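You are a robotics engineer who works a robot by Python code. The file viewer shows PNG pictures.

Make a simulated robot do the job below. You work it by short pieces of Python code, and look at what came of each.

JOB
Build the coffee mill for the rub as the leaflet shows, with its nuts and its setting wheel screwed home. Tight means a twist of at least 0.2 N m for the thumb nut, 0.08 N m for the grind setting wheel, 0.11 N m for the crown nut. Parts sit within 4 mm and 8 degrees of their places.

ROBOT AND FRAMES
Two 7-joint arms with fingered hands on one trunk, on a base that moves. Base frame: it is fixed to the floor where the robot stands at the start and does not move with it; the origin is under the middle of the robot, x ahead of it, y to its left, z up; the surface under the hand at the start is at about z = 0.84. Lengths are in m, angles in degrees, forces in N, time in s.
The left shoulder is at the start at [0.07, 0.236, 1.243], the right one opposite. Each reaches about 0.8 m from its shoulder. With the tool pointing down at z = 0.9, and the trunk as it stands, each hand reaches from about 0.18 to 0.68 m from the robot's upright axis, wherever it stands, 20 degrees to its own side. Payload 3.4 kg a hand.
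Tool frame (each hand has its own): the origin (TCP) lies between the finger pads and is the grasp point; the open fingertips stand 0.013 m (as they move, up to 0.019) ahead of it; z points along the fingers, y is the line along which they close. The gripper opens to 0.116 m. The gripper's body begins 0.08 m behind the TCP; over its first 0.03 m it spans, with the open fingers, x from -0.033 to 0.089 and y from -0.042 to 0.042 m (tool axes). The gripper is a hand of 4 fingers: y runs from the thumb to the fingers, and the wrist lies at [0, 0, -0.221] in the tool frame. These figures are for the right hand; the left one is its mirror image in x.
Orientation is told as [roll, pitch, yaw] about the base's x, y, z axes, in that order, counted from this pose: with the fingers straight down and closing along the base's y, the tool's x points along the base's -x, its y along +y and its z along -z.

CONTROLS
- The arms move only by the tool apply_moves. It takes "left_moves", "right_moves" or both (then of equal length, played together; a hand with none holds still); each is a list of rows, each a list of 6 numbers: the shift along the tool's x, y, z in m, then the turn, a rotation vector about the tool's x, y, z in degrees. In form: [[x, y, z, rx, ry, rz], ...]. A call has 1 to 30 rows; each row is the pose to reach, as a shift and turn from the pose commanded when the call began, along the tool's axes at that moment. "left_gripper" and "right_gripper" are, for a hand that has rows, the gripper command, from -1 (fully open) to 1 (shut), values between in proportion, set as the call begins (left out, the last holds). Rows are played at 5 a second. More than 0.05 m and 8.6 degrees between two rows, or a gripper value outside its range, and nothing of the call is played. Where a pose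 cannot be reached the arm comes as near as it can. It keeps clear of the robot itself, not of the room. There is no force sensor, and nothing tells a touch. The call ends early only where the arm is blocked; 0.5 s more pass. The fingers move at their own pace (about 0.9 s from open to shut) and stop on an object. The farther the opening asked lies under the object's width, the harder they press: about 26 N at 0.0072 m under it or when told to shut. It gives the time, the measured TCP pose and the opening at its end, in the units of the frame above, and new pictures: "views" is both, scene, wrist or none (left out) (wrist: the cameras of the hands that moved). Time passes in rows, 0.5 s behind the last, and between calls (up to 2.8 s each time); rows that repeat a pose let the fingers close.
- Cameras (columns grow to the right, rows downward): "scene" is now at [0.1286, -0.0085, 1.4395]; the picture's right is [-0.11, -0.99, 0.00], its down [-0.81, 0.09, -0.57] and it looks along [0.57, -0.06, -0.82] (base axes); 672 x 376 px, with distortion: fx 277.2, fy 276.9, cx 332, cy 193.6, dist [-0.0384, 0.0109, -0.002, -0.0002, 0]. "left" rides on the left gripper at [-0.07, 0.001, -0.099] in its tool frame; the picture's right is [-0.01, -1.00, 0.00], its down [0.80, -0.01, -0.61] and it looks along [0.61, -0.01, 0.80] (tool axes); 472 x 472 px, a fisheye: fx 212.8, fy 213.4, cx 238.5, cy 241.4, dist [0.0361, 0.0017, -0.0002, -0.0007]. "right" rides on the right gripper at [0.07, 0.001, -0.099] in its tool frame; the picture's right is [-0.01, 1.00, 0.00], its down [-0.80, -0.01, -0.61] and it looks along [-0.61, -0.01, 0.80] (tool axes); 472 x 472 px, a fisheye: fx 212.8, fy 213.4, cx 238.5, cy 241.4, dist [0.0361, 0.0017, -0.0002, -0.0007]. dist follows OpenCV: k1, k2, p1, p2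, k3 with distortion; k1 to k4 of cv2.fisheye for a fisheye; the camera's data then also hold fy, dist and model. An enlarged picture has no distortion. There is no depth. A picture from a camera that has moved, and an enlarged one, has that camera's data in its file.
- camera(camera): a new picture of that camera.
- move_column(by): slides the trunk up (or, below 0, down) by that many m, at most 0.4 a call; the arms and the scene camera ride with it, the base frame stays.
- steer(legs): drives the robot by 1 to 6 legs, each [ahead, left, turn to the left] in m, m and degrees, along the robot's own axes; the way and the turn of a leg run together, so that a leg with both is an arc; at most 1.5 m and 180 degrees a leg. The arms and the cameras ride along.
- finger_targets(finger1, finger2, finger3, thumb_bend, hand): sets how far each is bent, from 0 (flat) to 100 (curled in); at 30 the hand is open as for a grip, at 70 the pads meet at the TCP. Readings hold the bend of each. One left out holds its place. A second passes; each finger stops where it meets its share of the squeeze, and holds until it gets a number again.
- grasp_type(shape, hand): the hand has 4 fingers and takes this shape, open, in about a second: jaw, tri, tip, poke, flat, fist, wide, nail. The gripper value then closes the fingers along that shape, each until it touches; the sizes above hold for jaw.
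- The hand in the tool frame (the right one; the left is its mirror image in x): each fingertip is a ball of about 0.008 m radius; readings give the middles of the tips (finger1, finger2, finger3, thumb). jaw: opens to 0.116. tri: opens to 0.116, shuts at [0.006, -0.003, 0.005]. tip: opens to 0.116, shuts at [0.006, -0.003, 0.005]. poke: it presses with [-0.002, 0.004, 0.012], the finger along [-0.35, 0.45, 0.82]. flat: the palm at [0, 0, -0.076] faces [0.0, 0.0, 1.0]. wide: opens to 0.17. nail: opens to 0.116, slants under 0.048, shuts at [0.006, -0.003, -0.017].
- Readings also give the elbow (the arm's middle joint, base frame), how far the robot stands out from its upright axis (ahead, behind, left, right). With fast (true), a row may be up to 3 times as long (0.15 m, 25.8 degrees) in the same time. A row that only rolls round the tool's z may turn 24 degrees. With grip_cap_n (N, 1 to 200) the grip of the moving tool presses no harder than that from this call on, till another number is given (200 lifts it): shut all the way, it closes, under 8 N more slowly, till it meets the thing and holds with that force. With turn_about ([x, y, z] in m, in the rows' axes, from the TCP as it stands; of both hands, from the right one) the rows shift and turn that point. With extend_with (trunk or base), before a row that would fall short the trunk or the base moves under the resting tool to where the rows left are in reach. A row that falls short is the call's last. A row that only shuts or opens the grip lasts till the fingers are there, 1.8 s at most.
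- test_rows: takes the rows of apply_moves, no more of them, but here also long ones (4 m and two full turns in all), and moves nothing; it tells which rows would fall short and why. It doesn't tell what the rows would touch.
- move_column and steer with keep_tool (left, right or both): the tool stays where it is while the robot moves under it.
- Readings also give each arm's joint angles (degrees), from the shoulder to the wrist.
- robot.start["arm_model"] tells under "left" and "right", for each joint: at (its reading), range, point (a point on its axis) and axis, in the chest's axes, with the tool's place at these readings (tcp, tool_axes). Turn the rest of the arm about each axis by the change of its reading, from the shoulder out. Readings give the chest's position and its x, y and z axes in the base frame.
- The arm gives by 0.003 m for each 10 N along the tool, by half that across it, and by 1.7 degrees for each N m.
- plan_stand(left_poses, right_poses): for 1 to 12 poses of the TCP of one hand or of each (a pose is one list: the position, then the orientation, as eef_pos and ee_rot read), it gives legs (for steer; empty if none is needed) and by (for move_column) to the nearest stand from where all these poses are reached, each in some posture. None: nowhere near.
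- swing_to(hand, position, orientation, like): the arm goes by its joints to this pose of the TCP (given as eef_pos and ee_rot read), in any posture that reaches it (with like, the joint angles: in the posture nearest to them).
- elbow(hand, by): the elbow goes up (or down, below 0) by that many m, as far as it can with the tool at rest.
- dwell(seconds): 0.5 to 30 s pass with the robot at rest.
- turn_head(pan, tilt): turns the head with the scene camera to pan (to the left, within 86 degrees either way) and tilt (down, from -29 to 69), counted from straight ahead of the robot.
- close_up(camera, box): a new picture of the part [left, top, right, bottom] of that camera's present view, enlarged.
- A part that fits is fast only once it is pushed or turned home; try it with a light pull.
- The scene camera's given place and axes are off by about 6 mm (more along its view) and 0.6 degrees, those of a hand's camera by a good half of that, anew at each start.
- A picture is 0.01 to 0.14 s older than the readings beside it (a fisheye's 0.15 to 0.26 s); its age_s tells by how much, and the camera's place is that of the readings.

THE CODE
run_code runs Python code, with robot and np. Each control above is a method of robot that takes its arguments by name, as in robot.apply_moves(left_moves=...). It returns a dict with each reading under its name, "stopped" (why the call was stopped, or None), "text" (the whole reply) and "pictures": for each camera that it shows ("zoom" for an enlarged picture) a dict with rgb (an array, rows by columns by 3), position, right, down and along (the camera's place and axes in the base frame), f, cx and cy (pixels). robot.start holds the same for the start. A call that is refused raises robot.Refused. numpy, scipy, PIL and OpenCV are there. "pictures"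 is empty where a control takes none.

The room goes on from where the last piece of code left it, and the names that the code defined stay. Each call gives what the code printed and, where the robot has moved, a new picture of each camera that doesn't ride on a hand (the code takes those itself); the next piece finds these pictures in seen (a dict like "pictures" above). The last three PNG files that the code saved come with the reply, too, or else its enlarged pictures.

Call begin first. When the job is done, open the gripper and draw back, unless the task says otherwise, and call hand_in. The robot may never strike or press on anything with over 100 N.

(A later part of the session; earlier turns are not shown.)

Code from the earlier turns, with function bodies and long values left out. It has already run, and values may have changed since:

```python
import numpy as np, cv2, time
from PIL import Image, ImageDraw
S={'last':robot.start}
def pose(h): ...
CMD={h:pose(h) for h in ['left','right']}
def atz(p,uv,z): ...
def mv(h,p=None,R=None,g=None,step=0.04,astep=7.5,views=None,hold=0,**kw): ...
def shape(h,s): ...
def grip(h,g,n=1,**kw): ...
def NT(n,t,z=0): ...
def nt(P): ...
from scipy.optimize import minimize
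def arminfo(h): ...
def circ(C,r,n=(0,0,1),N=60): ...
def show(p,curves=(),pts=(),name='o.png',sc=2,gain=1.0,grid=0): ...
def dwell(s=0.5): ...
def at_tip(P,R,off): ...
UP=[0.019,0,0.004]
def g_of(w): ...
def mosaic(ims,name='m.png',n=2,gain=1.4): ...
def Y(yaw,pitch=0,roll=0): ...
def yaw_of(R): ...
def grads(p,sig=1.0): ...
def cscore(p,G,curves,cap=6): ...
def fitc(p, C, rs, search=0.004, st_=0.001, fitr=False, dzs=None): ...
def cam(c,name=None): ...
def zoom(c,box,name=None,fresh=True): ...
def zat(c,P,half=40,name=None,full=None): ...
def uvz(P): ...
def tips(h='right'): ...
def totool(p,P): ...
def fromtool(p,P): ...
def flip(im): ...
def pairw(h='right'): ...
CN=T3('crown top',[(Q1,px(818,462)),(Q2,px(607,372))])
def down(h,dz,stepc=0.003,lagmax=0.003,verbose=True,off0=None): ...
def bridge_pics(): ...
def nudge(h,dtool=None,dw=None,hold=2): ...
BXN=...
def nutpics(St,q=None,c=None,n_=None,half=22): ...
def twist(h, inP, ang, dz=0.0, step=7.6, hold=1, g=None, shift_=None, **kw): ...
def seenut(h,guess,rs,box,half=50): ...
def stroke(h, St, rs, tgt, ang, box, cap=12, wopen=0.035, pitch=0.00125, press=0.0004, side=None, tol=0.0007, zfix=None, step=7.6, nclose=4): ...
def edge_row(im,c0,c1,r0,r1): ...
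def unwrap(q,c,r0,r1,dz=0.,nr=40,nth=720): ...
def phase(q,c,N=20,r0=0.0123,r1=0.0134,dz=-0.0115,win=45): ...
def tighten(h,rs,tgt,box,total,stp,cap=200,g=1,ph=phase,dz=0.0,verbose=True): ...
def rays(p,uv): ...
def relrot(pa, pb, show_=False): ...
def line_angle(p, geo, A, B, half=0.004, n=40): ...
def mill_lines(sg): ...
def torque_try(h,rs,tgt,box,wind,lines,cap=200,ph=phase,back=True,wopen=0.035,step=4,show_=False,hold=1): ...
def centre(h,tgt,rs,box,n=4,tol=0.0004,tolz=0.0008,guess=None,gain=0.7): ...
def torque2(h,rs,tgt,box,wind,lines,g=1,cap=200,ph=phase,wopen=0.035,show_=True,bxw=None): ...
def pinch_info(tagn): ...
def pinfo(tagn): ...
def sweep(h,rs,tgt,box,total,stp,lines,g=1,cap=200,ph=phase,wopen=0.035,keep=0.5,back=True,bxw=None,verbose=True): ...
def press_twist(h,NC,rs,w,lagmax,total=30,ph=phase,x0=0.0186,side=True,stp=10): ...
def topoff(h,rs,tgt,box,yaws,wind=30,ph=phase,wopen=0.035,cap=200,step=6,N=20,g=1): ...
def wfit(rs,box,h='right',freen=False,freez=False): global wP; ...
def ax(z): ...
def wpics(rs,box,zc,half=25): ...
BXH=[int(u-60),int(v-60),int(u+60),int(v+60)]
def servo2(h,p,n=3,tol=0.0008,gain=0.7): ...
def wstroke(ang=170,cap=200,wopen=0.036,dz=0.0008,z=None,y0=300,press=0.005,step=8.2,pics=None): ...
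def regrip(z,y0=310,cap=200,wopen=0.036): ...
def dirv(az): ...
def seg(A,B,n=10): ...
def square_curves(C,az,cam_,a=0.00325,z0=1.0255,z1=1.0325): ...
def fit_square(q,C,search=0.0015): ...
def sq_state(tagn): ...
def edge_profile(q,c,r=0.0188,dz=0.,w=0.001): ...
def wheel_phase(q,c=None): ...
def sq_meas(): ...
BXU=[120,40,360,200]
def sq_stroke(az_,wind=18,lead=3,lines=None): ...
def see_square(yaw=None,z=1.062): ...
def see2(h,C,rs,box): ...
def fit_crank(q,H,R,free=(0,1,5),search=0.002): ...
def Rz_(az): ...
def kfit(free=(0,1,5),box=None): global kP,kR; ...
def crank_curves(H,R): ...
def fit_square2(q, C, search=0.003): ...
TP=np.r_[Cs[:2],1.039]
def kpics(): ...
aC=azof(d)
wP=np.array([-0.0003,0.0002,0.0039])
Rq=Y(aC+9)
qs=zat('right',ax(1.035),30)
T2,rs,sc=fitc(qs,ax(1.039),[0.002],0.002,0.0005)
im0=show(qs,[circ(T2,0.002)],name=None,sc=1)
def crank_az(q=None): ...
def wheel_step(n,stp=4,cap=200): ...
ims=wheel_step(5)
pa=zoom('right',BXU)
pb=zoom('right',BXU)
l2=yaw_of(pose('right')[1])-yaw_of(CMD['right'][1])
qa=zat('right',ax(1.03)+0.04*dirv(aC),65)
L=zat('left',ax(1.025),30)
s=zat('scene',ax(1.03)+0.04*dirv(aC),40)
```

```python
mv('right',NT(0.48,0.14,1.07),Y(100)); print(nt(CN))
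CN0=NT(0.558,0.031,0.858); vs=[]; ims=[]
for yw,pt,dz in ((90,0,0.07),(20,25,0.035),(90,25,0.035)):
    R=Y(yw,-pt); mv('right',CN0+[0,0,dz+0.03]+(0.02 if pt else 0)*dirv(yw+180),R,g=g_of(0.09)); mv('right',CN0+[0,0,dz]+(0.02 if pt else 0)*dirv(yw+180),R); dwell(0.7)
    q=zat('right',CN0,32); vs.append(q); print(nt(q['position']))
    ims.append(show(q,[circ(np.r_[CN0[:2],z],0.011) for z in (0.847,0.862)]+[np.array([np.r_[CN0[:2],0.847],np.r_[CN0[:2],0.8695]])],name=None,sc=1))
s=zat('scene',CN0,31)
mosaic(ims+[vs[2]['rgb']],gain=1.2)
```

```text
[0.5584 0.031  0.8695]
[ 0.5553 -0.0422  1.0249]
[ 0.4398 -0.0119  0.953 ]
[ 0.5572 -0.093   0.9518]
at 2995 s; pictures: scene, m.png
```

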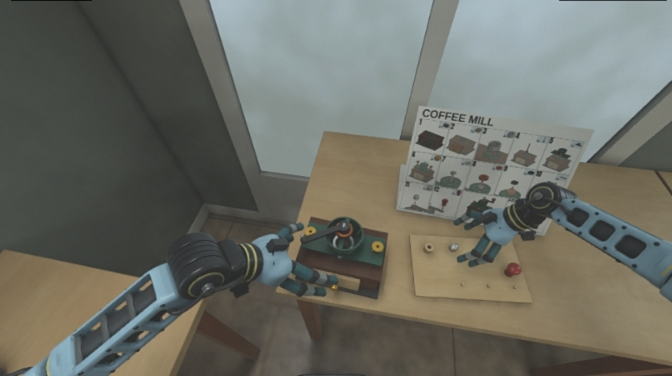

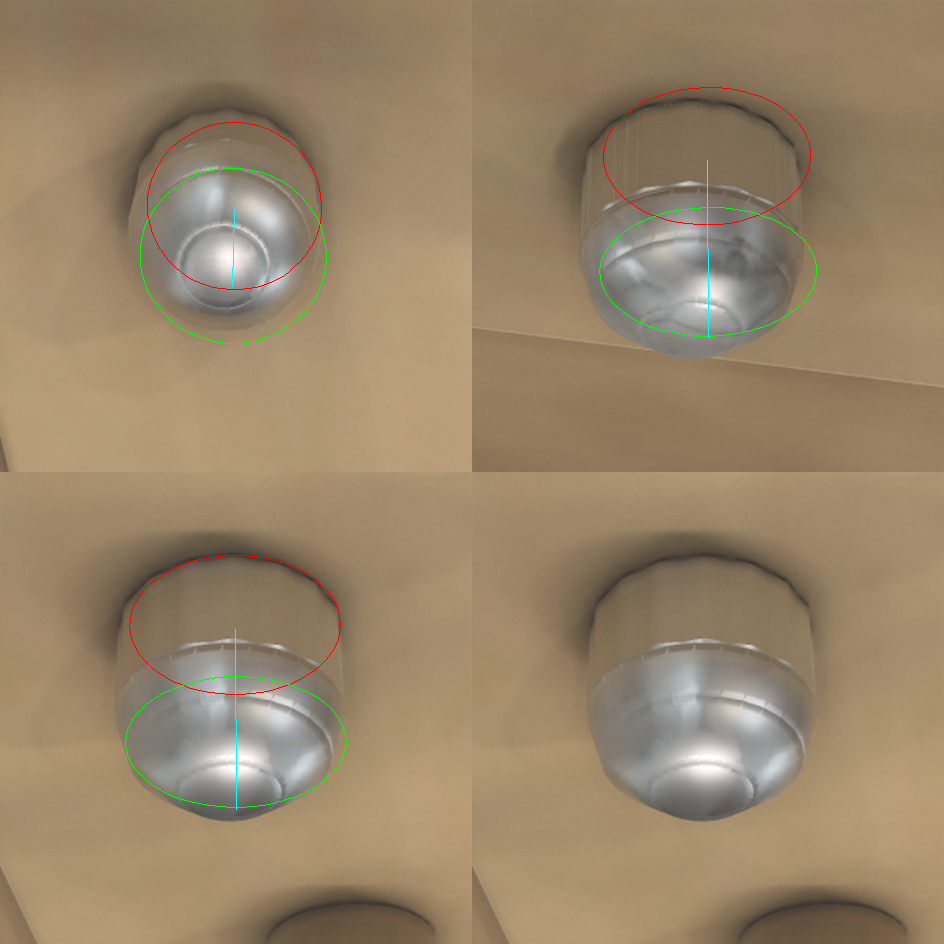

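```python
def arc(C,r,cam_,half=70,N=24,nrm=None):
    d=cam_-C; a0=np.arctan2(d[1],d[0]); th=a0+np.radians(np.linspace(-half,half,N)); return C+r*np.c_[np.cos(th),np.sin(th),0*th]
RINGS=np.array([[0.0118,0.0],[0.0117,0.011],[0.0103,0.0165],[0.0055,0.021]])
def crown_curves(B,cam_,rings=None,hs=(60,70,85,150)):
    rings=RINGS if rings is None else rings
    return [arc(B+[0,0,z],r,cam_,h_) for (r,z),h_ in zip(rings,hs)]
B0=NT(0.5592,0.0292,0.847)
x=np.r_[0,0,RINGS[:,0],RINGS[1:,1]]
def un(x): return B0+[x[0],x[1],0],np.c_[x[2:6],np.r_[0,x[6:9]]]
for sig in (4,2.5,1.5):
    Gs=[grads(q,sig) for q in vs]
    o=minimize(lambda x:-sum(cscore(q,G,crown_curves(un(x)[0],q['position'],un(x)[1])) for q,G in zip(vs,Gs)),x,method='Nelder-Mead',options=dict(initial_simplex=x+np.vstack([np.zeros(9),np.eye(9)*0.0004]),xatol=2e-5,fatol=1e-4,maxfev=1500)); x=o.x
Bc,RG_=un(x); print(nt(Bc),RG_,o.fun)
mosaic([show(q,crown_curves(Bc,q['position'],RG_),name=None,sc=1) for q in vs],gain=1.2)
```

```text
[0.559  0.0291 0.847 ] [[0.0113 0.    ]
 [0.0117 0.0126]
 [0.0103 0.0171]
 [0.0059 0.021 ]] -2.005677819313355
at 2995 s; pictures: m.png
```

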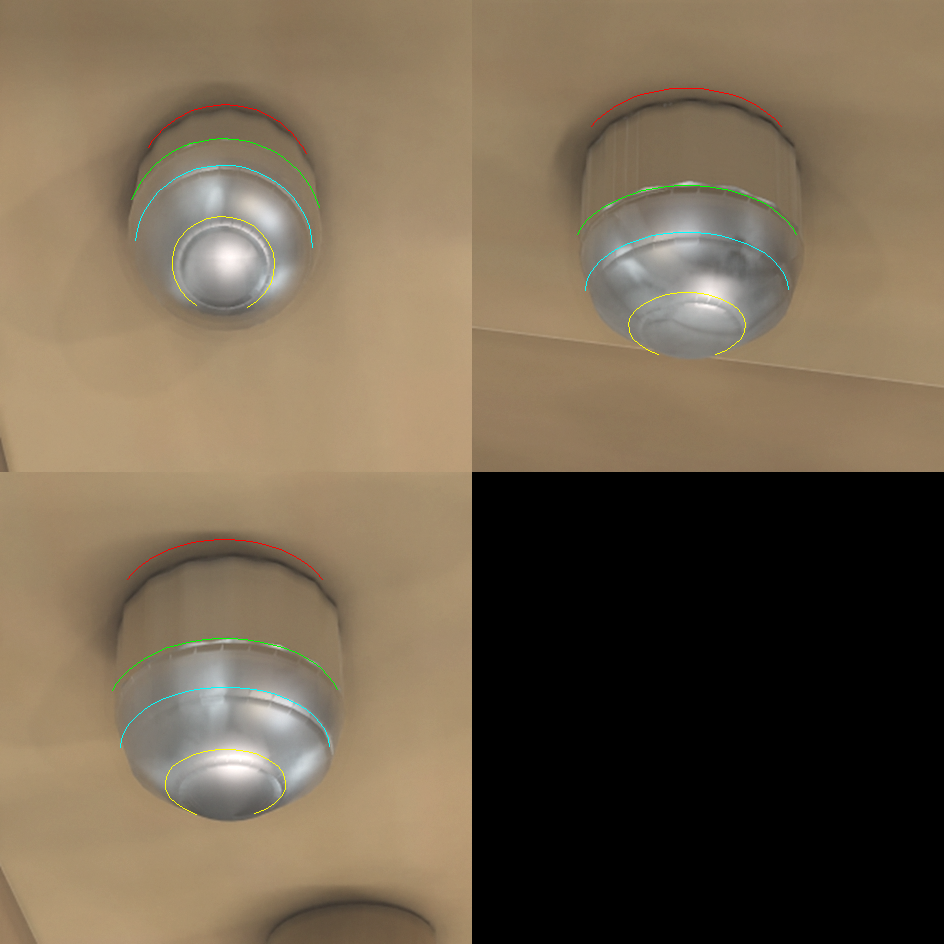

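```python
import inspect
print(pose('right'),pose('left'))
print(Bc,nt(Bc),TP,UP,BXN,BXH,BXU)
```

```text
(array([ 0.5255, -0.1887,  0.8925]), array([[-0.3277, -0.9321,  0.1545],
       [-0.845 ,  0.3623,  0.3934],
       [-0.4226, -0.0016, -0.9063]])) (array([0.4998, 0.2107, 1.0244]), array([[ 0.2504, -0.935 ,  0.2511],
       [-0.6626, -0.3546, -0.6597],
       [ 0.7059, -0.0012, -0.7083]]))
[ 0.5321 -0.1738  0.847 ] [0.559  0.0291 0.847 ] [0.5536 0.1276 1.039 ] [0.019, 0, 0.004] [192, 157, 292, 257] [178, 172, 298, 292] [120, 40, 360, 200]
at 2995 s; pictures: none, as the robot has not moved
```

```python
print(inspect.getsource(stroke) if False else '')
qs=cam('scene'); qr=cam('right'); ql=cam('left')
from PIL import Image
Image.fromarray(qs['rgb']).resize((1344,752)).save('s.png')
z1=zat('right',Bc+np.array([0,0,0.01]),40); Image.fromarray(z1['rgb']).save('z1.png')
Image.fromarray(qr['rgb']).resize((944,944)).save('r.png')
print(arminfo('right'))
```

```text
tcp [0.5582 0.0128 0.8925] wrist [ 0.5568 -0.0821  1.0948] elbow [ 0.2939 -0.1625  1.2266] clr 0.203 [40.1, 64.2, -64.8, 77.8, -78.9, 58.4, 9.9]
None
at 2995 s; pictures: s.png, z1.png, r.png
```

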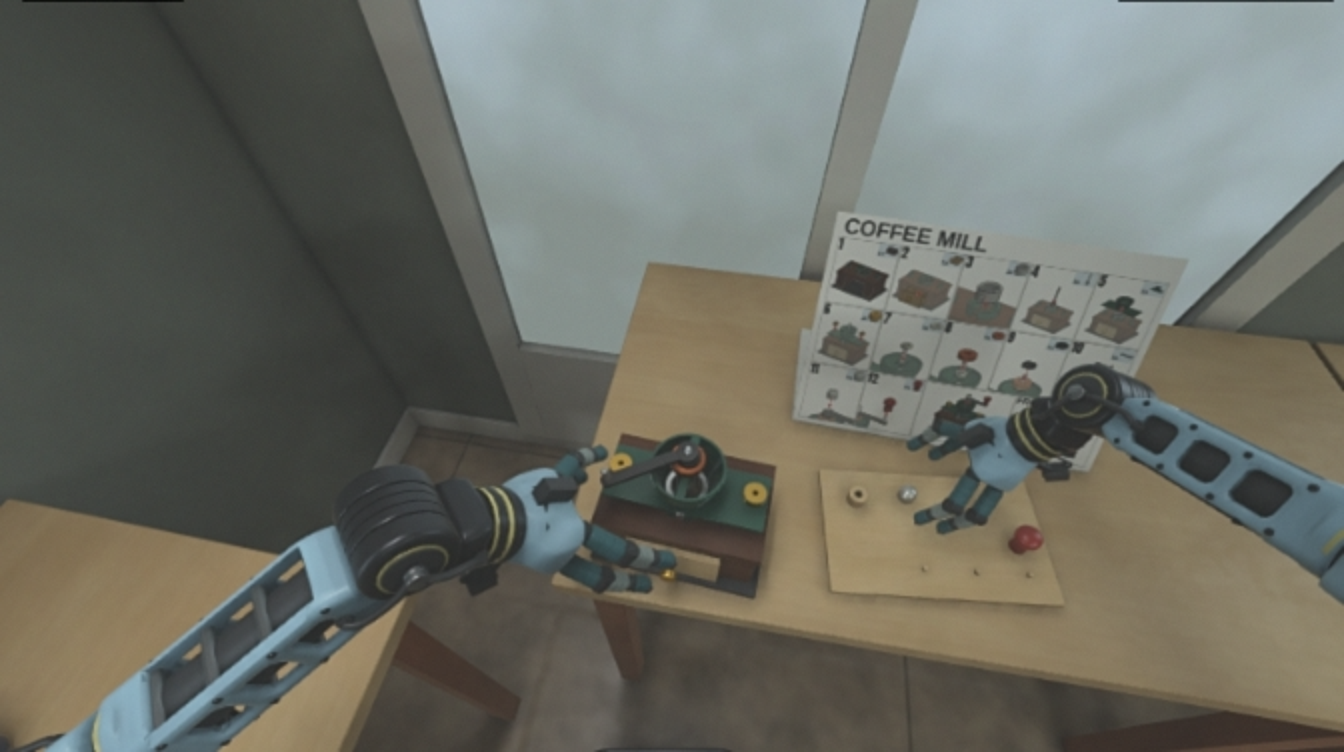

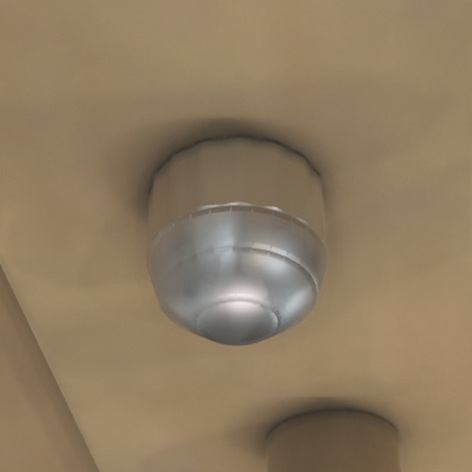

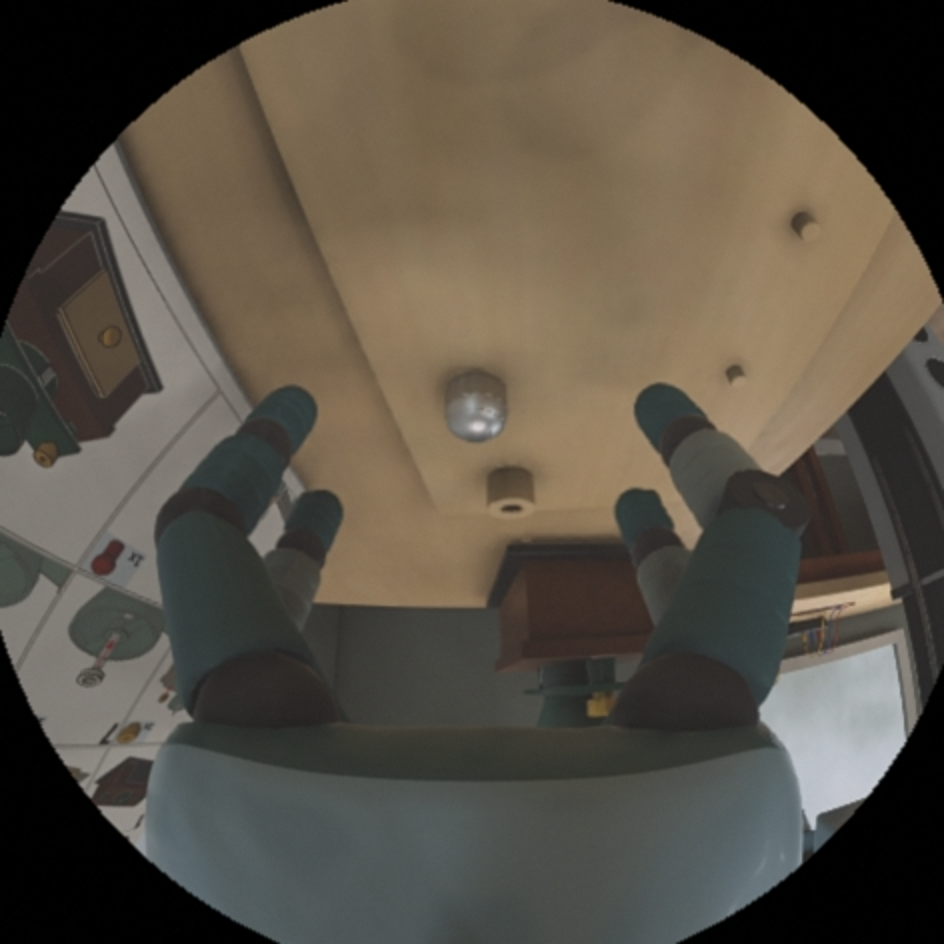

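```python
p,R=pose('right')
mv('right',p+np.array([0,0,0.02]),R)
Rg=Y(90,0)
UPc=np.array([0.0183,0,0.004])
tg=Bc.copy(); tg[2]=0.895
mv('right',at_tip(tg,Rg,UPc),Rg,g=g_of(0.038))
servo2('right',at_tip(tg,Rg,UPc))
robot.dwell(seconds=0.7)
q=zat('right',Bc+np.array([0,0,0.012]),35)
show(q,crown_curves(Bc,q['position']),name='z1.png')
print(arminfo('right'),RG_)
print(totool(q,Bc))
```

```text
tcp [0.5593 0.0469 0.899 ] wrist [0.555  0.0468 1.1209] elbow [ 0.3307 -0.1308  1.226 ] clr 0.218 [53.1, 56.2, -77.1, 88.6, -110.4, 71.3, 44.1]
None [[0.0113 0.    ]
 [0.0117 0.0126]
 [0.0103 0.0171]
 [0.0059 0.021 ]]
[0.0182 0.0004 0.0517]
at 3001 s; pictures: scene, z1.png
```

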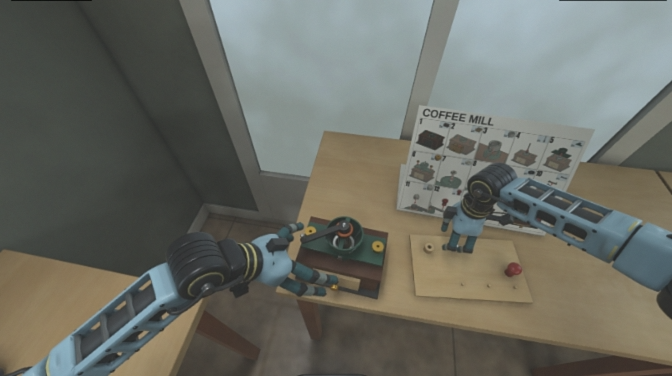

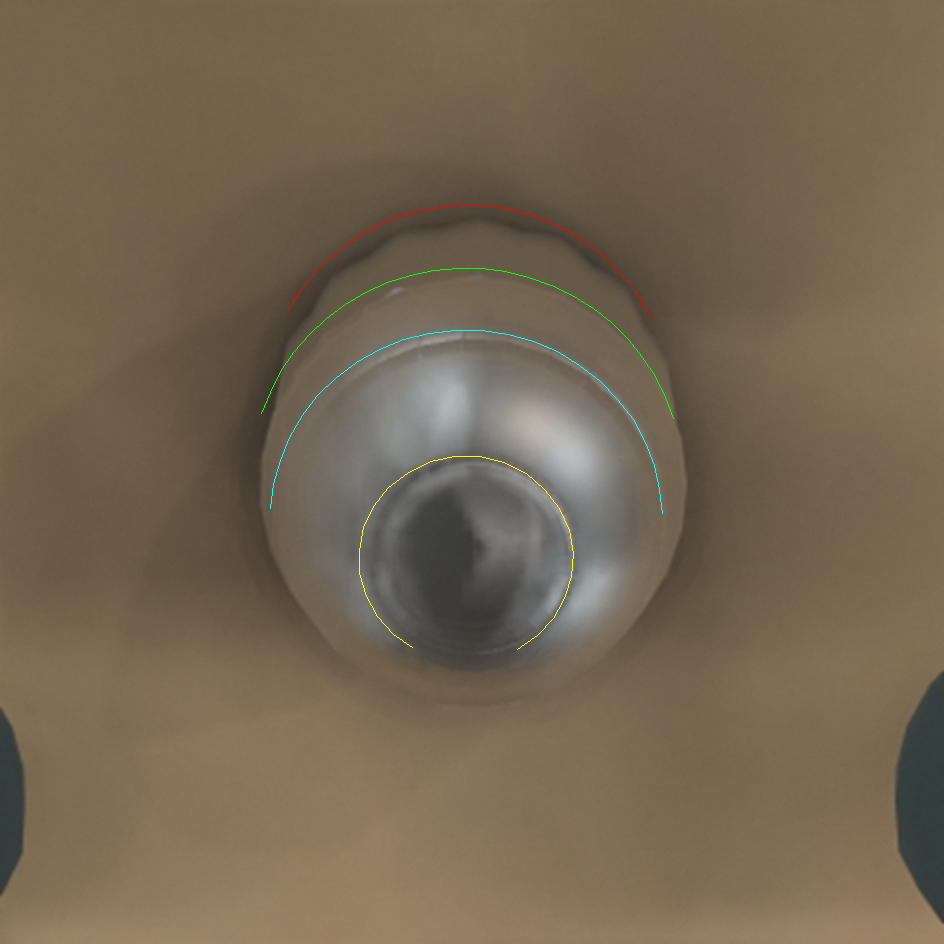

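```python
p,R=pose('right')
Bc=Bc+0.0004*R[:,1]-0.0003*R[:,0]
tg=Bc.copy(); tg[2]=0.866
mv('right',at_tip(tg,Rg,UPc),Rg,step=0.012)
servo2('right',at_tip(tg,Rg,UPc))
robot.dwell(seconds=0.7)
q=zoom('right',BXN)
show(q,crown_curves(Bc,q['position']),name='z1.png')
print(totool(q,Bc), tips('right'), pairw('right'))
```

```text
right w 0.0382 [57.0, 57.0, 57.0, 57.0] [[0.0188, 0.0268, 0.0041], [-0.0196, 0.0271, 0.0033], [-0.0185, -0.0272, 0.0039], [0.0191, -0.0264, 0.0043]]
[ 0.0184 -0.0005  0.0232] None 0.0372
at 3007 s; pictures: scene, z1.png
```

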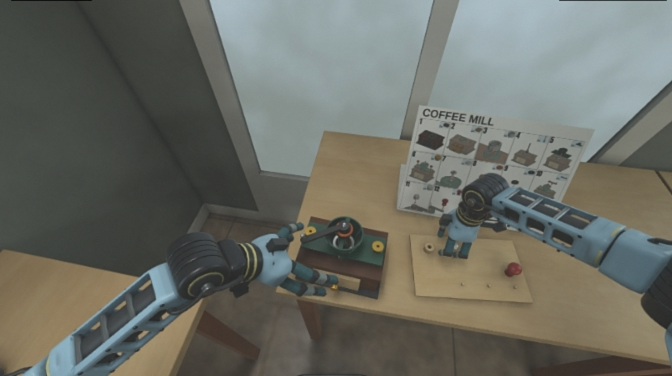

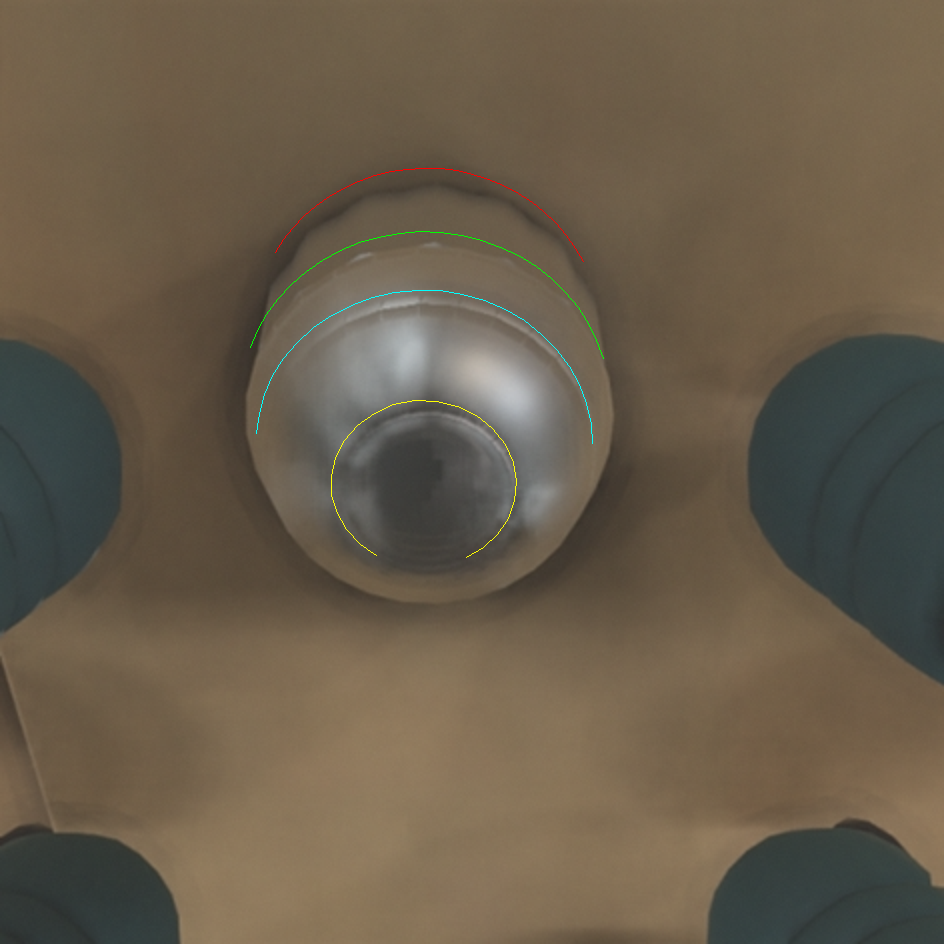

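```python
nudge('right',dtool=np.array([-0.0005,-0.0002,0]))
r=down('right',0.0085,stepc=0.0015,lagmax=0.0012)
robot.dwell(seconds=0.7)
q=zoom('right',BXN)
show(q,crown_curves(Bc,q['position']),name='z1.png')
print(totool(q,Bc), pose('right')[0], CMD['right'][0])
tips('right')
```

```text
z 0.8689 lag -0.9; z 0.8669 lag -1.4; z 0.8641 lag -2.7; z 0.8624 lag -2.9; z 0.8632 lag -0.6; z 0.8624 lag -0.4;
[ 0.0177 -0.0007  0.0148] [ 0.5367 -0.1569  0.8624] [ 0.5369 -0.156   0.8614]
right w 0.0382 [57.0, 57.0, 57.0, 57.0] [[0.0188, 0.0268, 0.0041], [-0.0196, 0.0271, 0.0033], [-0.0185, -0.0272, 0.0039], [0.0191, -0.0264, 0.0043]]
at 3014 s; pictures: scene, z1.png
```

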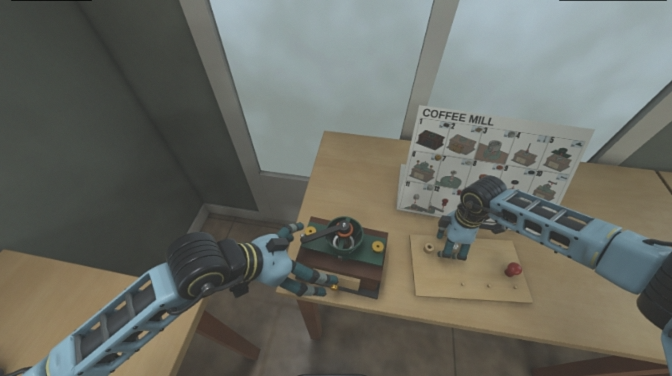

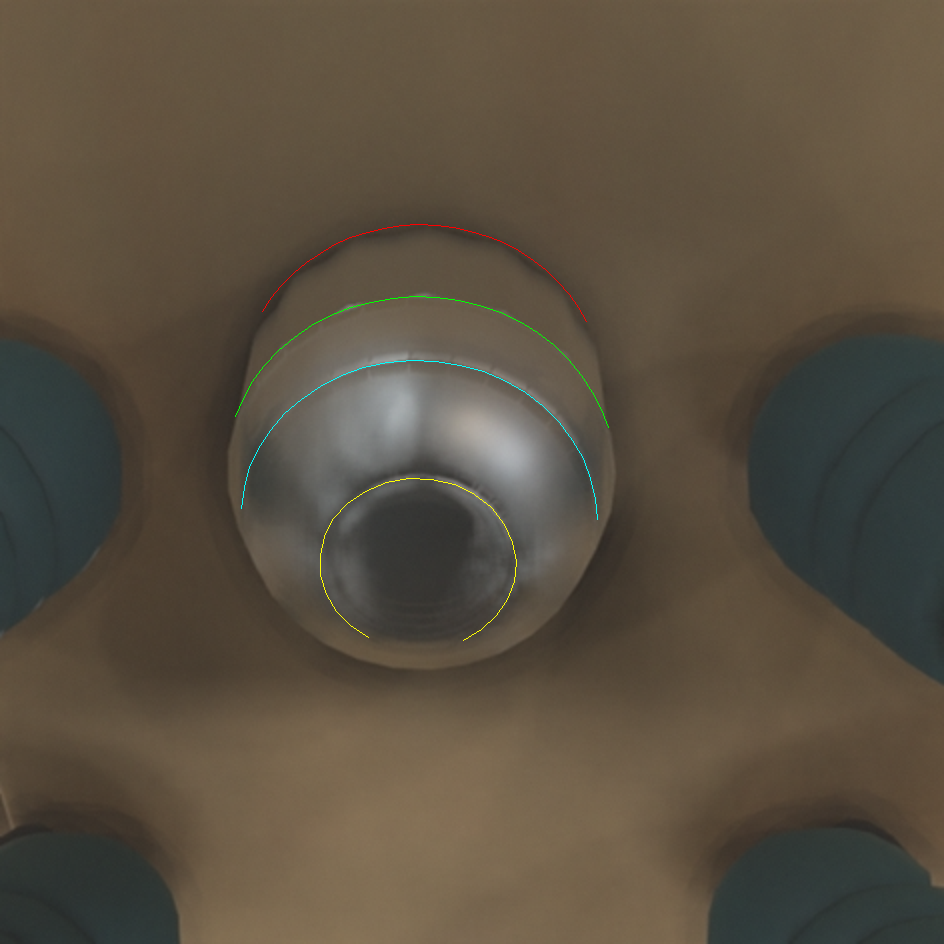

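```python
nudge('right',dw=np.array([0,0,0.0006]))
grip('right',1,3,grip_cap_n=10)
tips('right')
robot.dwell(seconds=0.6)
qa=zoom('right',BXN)
p,R=CMD['right']
mv('right',p+np.array([0,0,0.016]),R,step=0.006)
robot.dwell(seconds=0.7)
qb=zoom('right',BXN)
tips('right')
Bin=np.array([0.018,-0.0002,0.0148])
show(qa,crown_curves(fromtool(qa,Bin),qa['position']),name='z1.png',sc=1.5)
show(qb,crown_curves(fromtool(qb,Bin),qb['position']),name='z2.png',sc=1.5)
```

```text
right w 0.0122 [62.0, 70.0, 71.0, 63.0] [[0.0195, 0.02, 0.0045], [-0.0194, 0.0082, 0.0048], [-0.0199, -0.0059, 0.0054], [0.0195, -0.019, 0.0054]]
right w 0.0121 [63.0, 71.0, 72.0, 64.0] [[0.0196, 0.0175, 0.004], [-0.0191, 0.007, 0.004], [-0.0188, -0.0043, 0.0033], [0.0186, -0.0154, 0.0043]]
Traceback (most recent call last):
  File "code264", line 12, in <module>
    show(qa,crown_curves(fromtool(qa,Bin),qa['position']),name='z1.png',sc=1.5)
    ~~~~^^^^^^^^^^^^^^^^^^^^^^^^^^^^^^^^^^^^^^^^^^^^^^^^^^^^^^^^^^^^^^^^^^^^^^^
  File "code28", line 36, in show
    im=Image.fromarray(im); im=im.resize((im.width*sc,im.height*sc),Image.BICUBIC); d=ImageDraw.Draw(im)
                               ~~~~~~~~~^^^^^^^^^^^^^^^^^^^^^^^^^^^^^^^^^^^^^^^^^^
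TypeError: 'float' object cannot be interpreted as an integer
at 3019 s; pictures: scene, 4957_zoom.png, 4961_zoom.png
```

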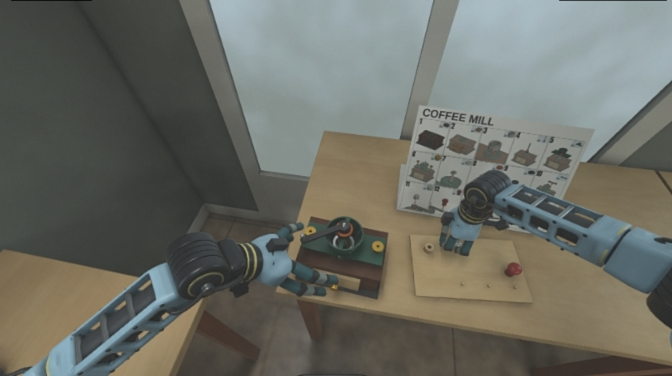

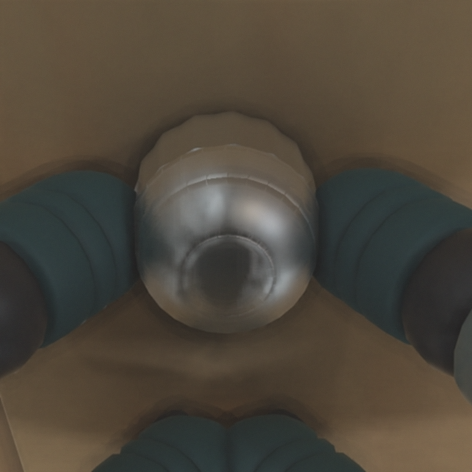

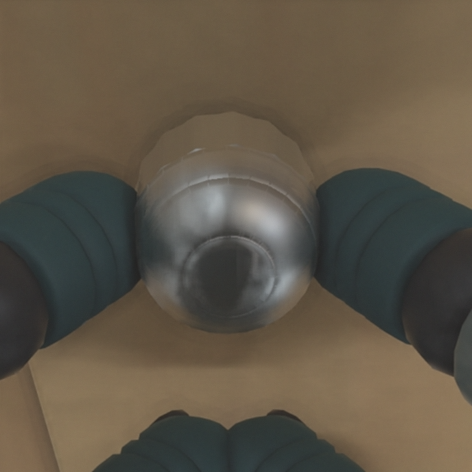

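```python
p,R=CMD['right']
mv('right',np.array([p[0],p[1],1.085]),R,step=0.03)
Bin=np.array([0.0183,0.0002,0.0148])
# roll to 300 in free air, while moving toward the mill
mid=NT(0.48,0.20,1.09)
mv('right',at_tip(mid,Y(195),Bin),Y(195),step=0.03)
R0=Y(300)
hov=ax(1.075)
mv('right',at_tip(hov+0.025*dirv(300),R0,Bin),R0,step=0.03)
robot.dwell(seconds=0.7)
q=zoom('right',BXN)
show(q,crown_curves(fromtool(q,Bin),q['position']),name='z1.png')
q2=zat('right',ax(1.035),22)
show(q2,[circ(TP,0.003)],name='z2.png')
print(arminfo('right'))
```

```text
tcp [0.4913 0.2802 1.0896] wrist [0.4877 0.279  1.3121] elbow [ 0.4146 -0.0151  1.2794] clr 0.382 [77.7, 30.1, -78.8, 102.7, -99.7, 96.9, -128.4]
None
at 3029 s; pictures: scene, z1.png, z2.png
```

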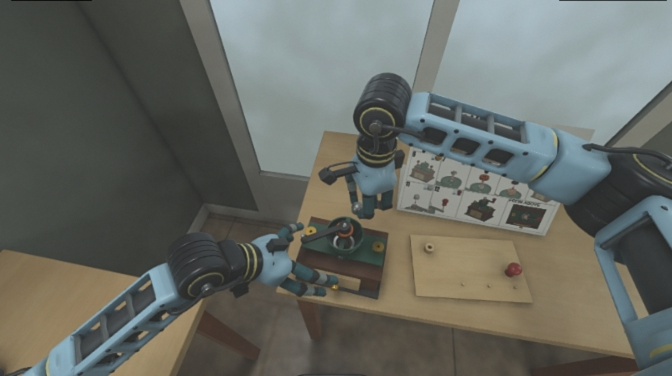

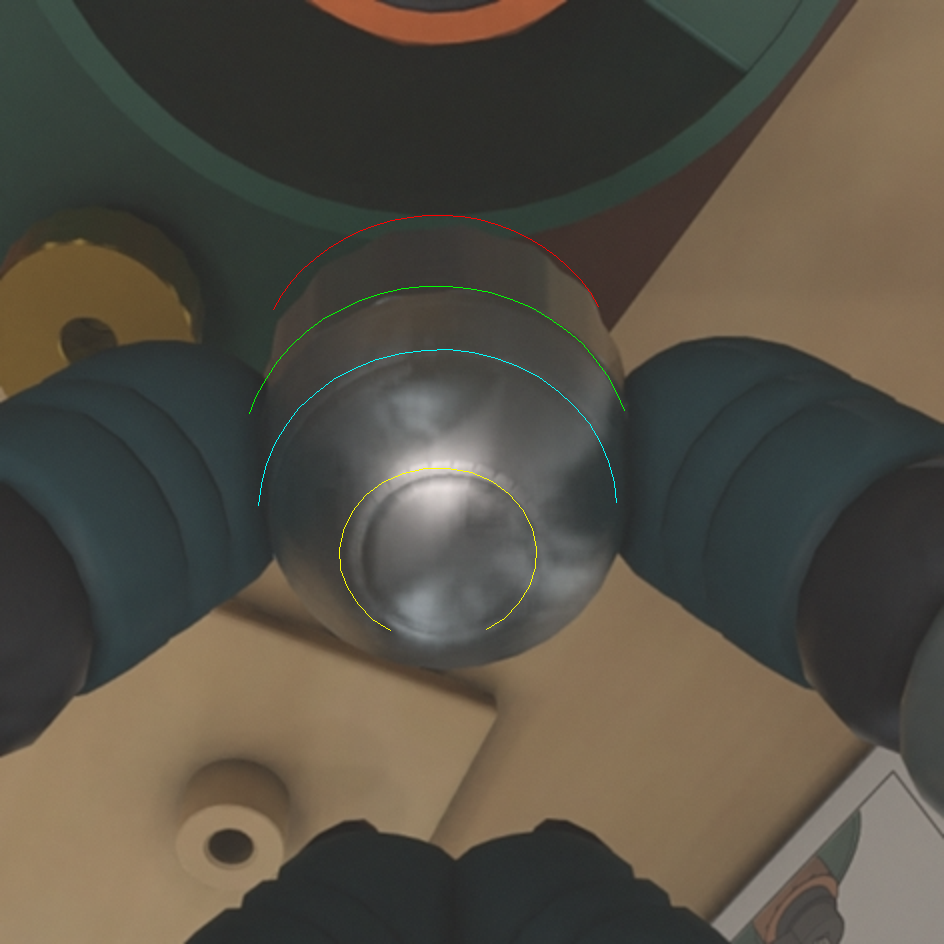

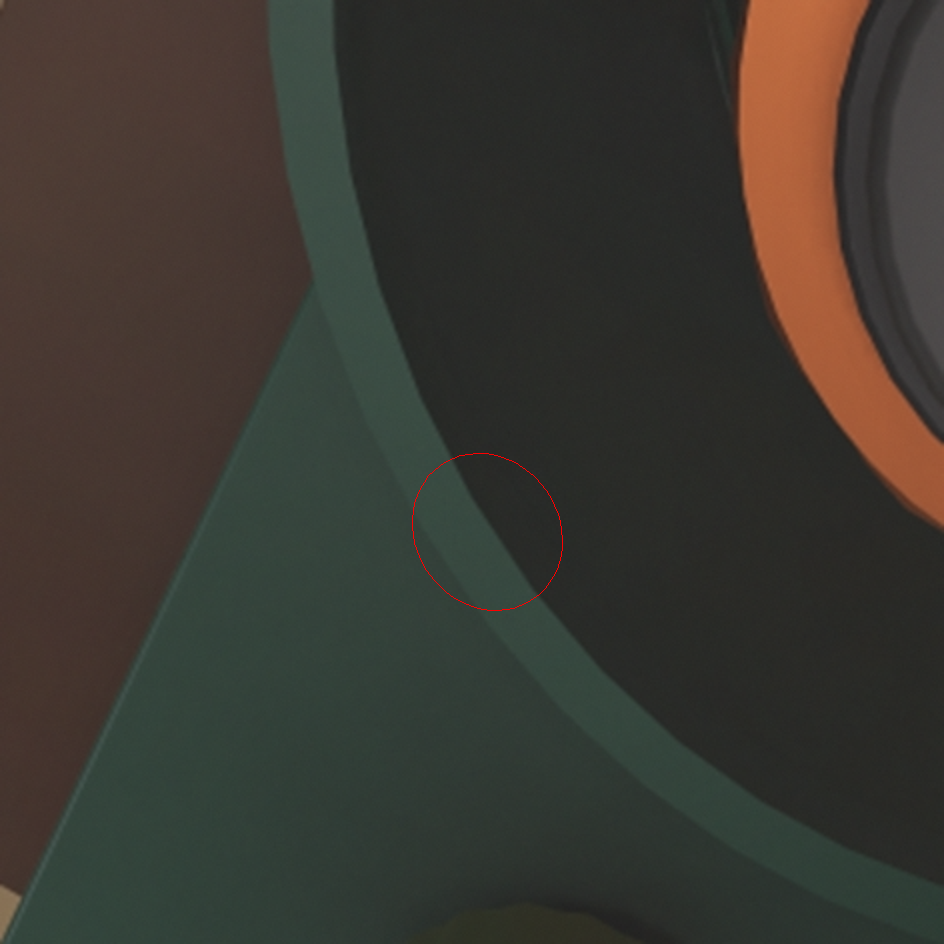

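```python
qr=cam('right')
show(qr,[circ(TP,0.003),circ(ax(1.001),0.042),circ(ax(1.018),0.019)],name='r.png')
print(q2['position'],q2['along'],qr['position'],qr['along'],ax(1.035),nt(ax(1.035)),nt(TP), nt(hov))
print(pose('right'))
```

```text
[0.5966 0.1449 1.1881] [-0.3201 -0.5097 -0.7985] [0.5966 0.1449 1.1881] [-0.3201 -0.5097 -0.7985] [0.5536 0.1276 1.035 ] [0.4708 0.318  1.035 ] [0.4708 0.318  1.039 ] [0.4708 0.318  1.075 ]
(array([0.5592, 0.0849, 1.0896]), array([[ 0.9524,  0.3047,  0.0054],
       [ 0.3047, -0.9524, -0.0009],
       [ 0.0049,  0.0025, -1.    ]]))
at 3029 s; pictures: r.png
```

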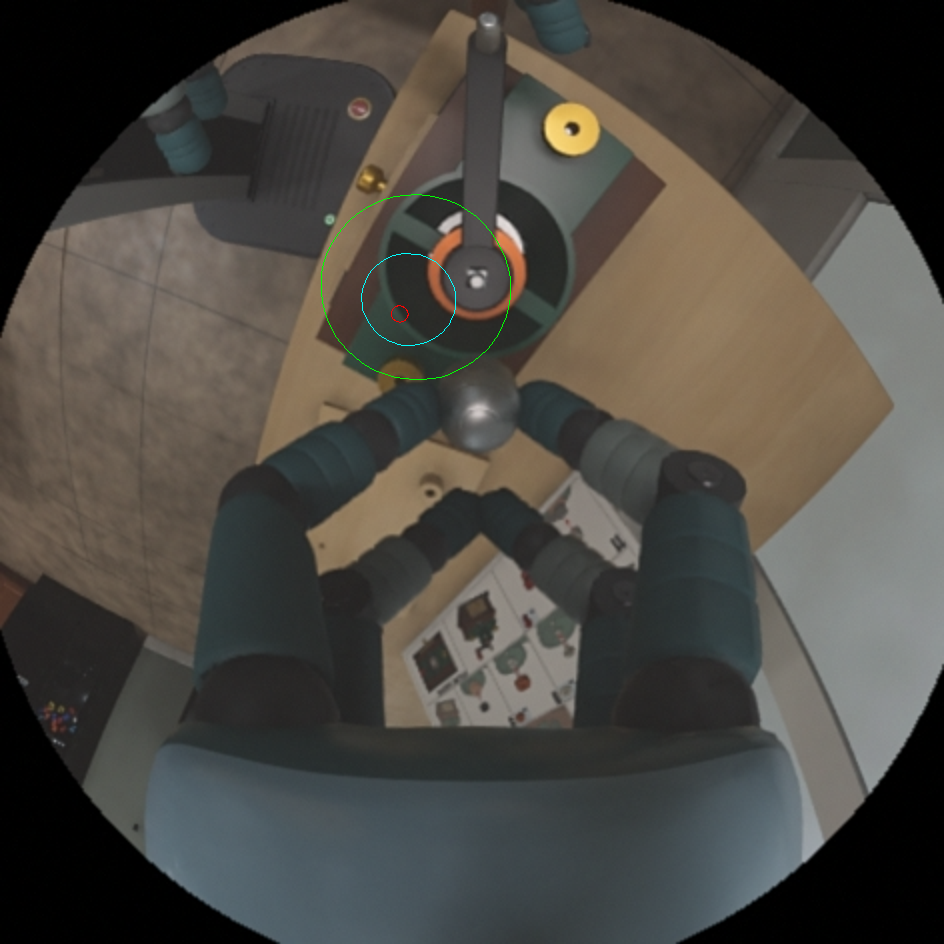

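```python
import types
used={}
for k,fn in list(globals().items()):
    if isinstance(fn,types.FunctionType):
        def names(co):
            s=set(co.co_names)
            for c in co.co_consts:
                if isinstance(c,types.CodeType): s|=names(c)
            return s
        for nm in names(fn.__code__):
            if nm in globals() and not isinstance(globals()[nm],(types.FunctionType,types.ModuleType)):
                used.setdefault(nm,[]).append(k)
for k,v in used.items(): print(k,v[:8])
print(CMD['right'])
```

```text
Rot ['rpy2R', 'R2rpy', 'rows_to', 'mv', 'fk', 'iks', 'best', 'drive_to']
R0 ['rpy2R', 'R2rpy']
T ['R2rpy', 'rows_to', 'Rc_of', 'ray', 'fk', 'chest', 'fkw', 'iks']
STD ['upd', 'extra']
S ['upd', 'pose', 'st', 'chest', 'fkw', 'base', 'arminfo', 'tag']
CMD ['rows_to', 'mv', 'swing', 'drive_to', 'servo', 'slide', 'slide2', 'column']
r_ ['rows_to', 'iks', 'best', 'bundle', 'joint', 'ax', 'twist', 'sweep']
LASTF ['zoom', 'cam']
robot ['zoom', 'cam', 'mv', 'tst', 'shape', 'grip', 'swing', 'drive_to']
AM ['fk', 'iks', 'best', 'fam']
tdir ['NT', 'nt']
ndir ['NT', 'nt']
x ['iks', 'minimize', 'best', 'fitc', 'bundle', 'joint', 'pnp', 'fit3']
LEAF ['clr']
CAL ['tag', 'cal', 'bundle', 'joint']
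NOM ['tag']
LOW ['lowtip', 'slide2']
ims ['slide2', 'cage']
YAW0 ['Y', 'yaw_of', 'RT', 'Raz', 'dirv', 'Rz_']
VIEWS ['grab', 'observe', 'bundle']
FEAT ['grab', 'observe', 'bundle', 'joint']
RAD ['observe']
uax ['uvz', 'UV']
vax ['uvz', 'UV', 'sq_state', 'sq_meas']
MC ['uvz', 'UV']
UP ['uptip']
TP ['ax', 'kpics']
BX ['cage']
STUB ['carry', 'look_shaft']
TOPP ['look_shaft']
bP ['bridge_to', 'look_bridge', 'refit_bridge']
bR ['bridge_to', 'look_bridge', 'refit_bridge']
RB ['bridge_to', 'refit_bridge']
BXL ['refit_bridge']
BXN ['nutfit', 'pinch_info', 'pinfo', 'press_twist']
nA ['nutfit']
nP ['nutfit']
LOG ['stroke', 'wstroke', 'regrip']
BXW ['torque_try', 'torque2', 'sweep']
RSN ['pinfo']
BXF ['pinfo']
tg ['pinfo']
LBOX ['press_twist', 'wstroke', 'regrip']
PT ['press_twist']
wP ['wfit', 'wstroke', 'regrip', 'wheel_step']
BXR ['sq_state', 'sq_meas', 'sq_stroke']
BXQ ['sq_state', 'sq_stroke']
LOWR ['sq_stroke']
BXU ['sq_stroke']
BXK ['kfit']
kR ['kfit']
kP ['kfit']
aC ['crank_az']
BXH ['wheel_step']
RINGS ['crown_curves']
B0 ['un']
(array([0.5602, 0.0848, 1.0898]), array([[-0.1554,  0.9879,  0.    ],
       [ 0.9879,  0.1554,  0.    ],
       [-0.    ,  0.    , -1.    ]]))
at 3029 s; pictures: none, as the robot has not moved
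```

```python
R0=np.diag([-1.,1,-1])
robot.dwell(seconds=0.5)
qr=cam('right')
print(pose('right'), np.round(Y(300),3), RINGS)
q2=zat('right',ax(1.035),16)
show(q2,[circ(TP,0.003),circ(ax(1.018),0.019)],name='z2.png')
ql=zat('left',ax(1.045),40)
show(ql,[circ(TP,0.003)],name='z3.png')
```

```text
(array([0.5592, 0.0849, 1.0896]), array([[-0.153 ,  0.9882,  0.0054],
       [ 0.9882,  0.153 , -0.0009],
       [-0.0017,  0.0052, -1.    ]])) [[-0.155  0.988  0.   ]
 [ 0.988  0.155  0.   ]
 [ 0.     0.    -1.   ]] [[0.0118 0.    ]
 [0.0117 0.011 ]
 [0.0103 0.0165]
 [0.0055 0.021 ]]
at 3030 s; pictures: scene, z2.png, z3.png
```

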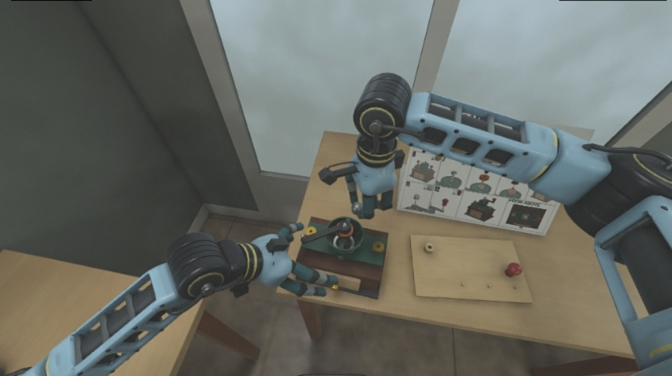

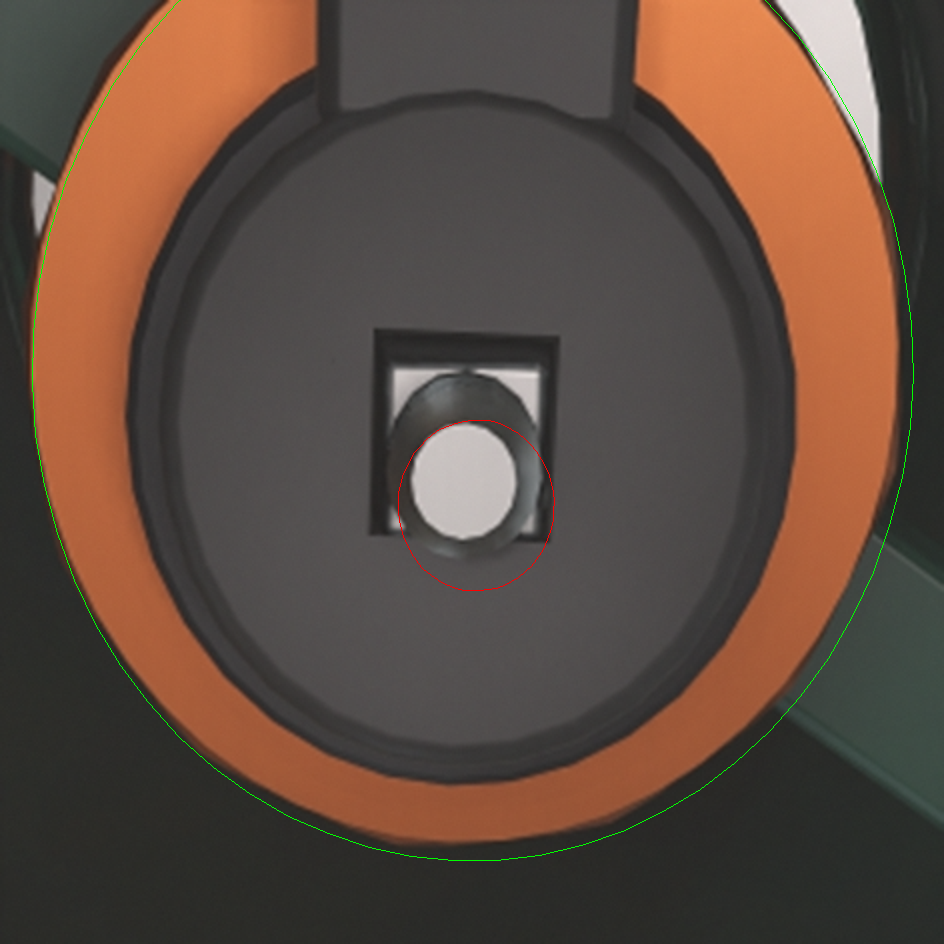

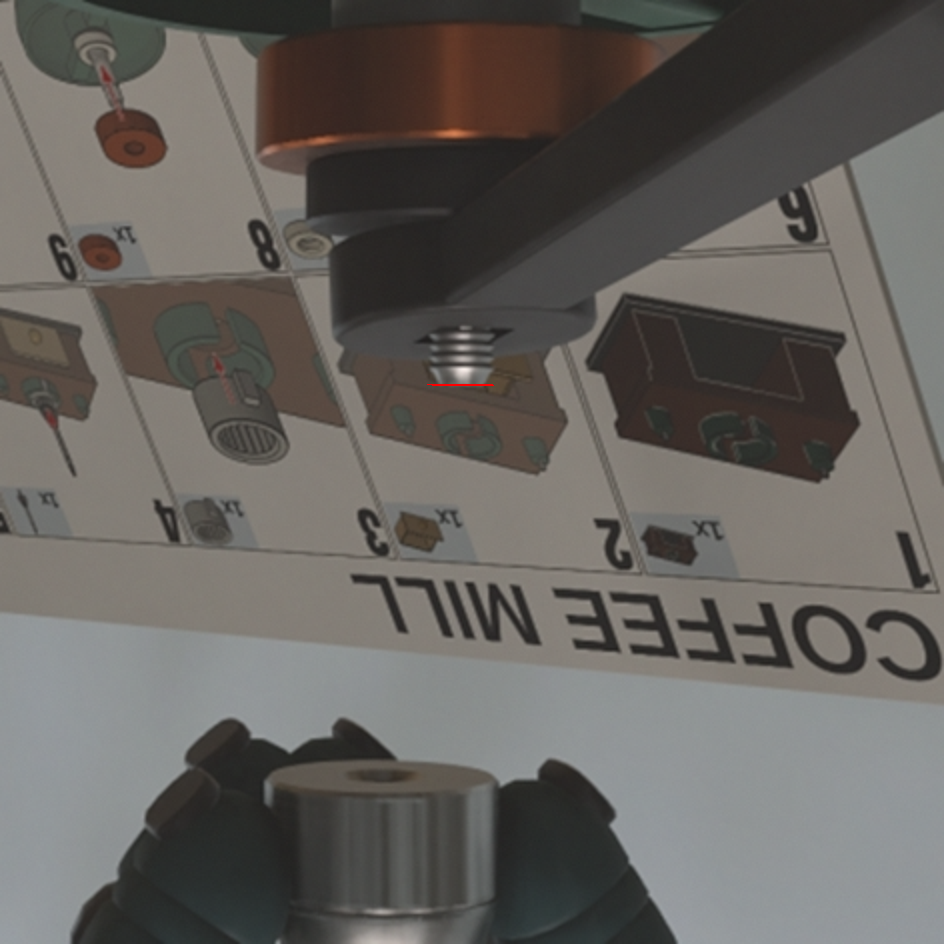

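```python
TPm=atz(q2,(465/2,481/2),1.039); print(nt(TPm),nt(TP))
Bin=np.array([0.018,0.0007,0.0148])
Rs=Y(300)
tgp=TPm+np.array([0,0,0.033])
mv('right',at_tip(tgp,Rs,Bin),Rs,step=0.012)
servo2('right',at_tip(tgp,Rs,Bin))
robot.dwell(seconds=0.7)
q=zoom('right',[192,125,292,225])
show(q,crown_curves(fromtool(q,Bin),q['position'],RG_)+[circ(TPm,0.0021),circ(fromtool(q,Bin)-np.array([0,0,0.033]),0.003)],name='z1.png')
ql=zat('left',ax(1.055),30)
show(ql,[circ(TPm,0.003),circ(fromtool(q,Bin),0.0117),circ(fromtool(q,Bin),0.003)],name='z3.png')
print(nt(fromtool(q,Bin)), nt(ql['position']))
```

```text
[0.47   0.3186 1.039 ] [0.4708 0.318  1.039 ]
[0.4704 0.3184 1.0726] [0.3066 0.4651 1.0432]
at 3032 s; pictures: scene, z1.png, z3.png
```

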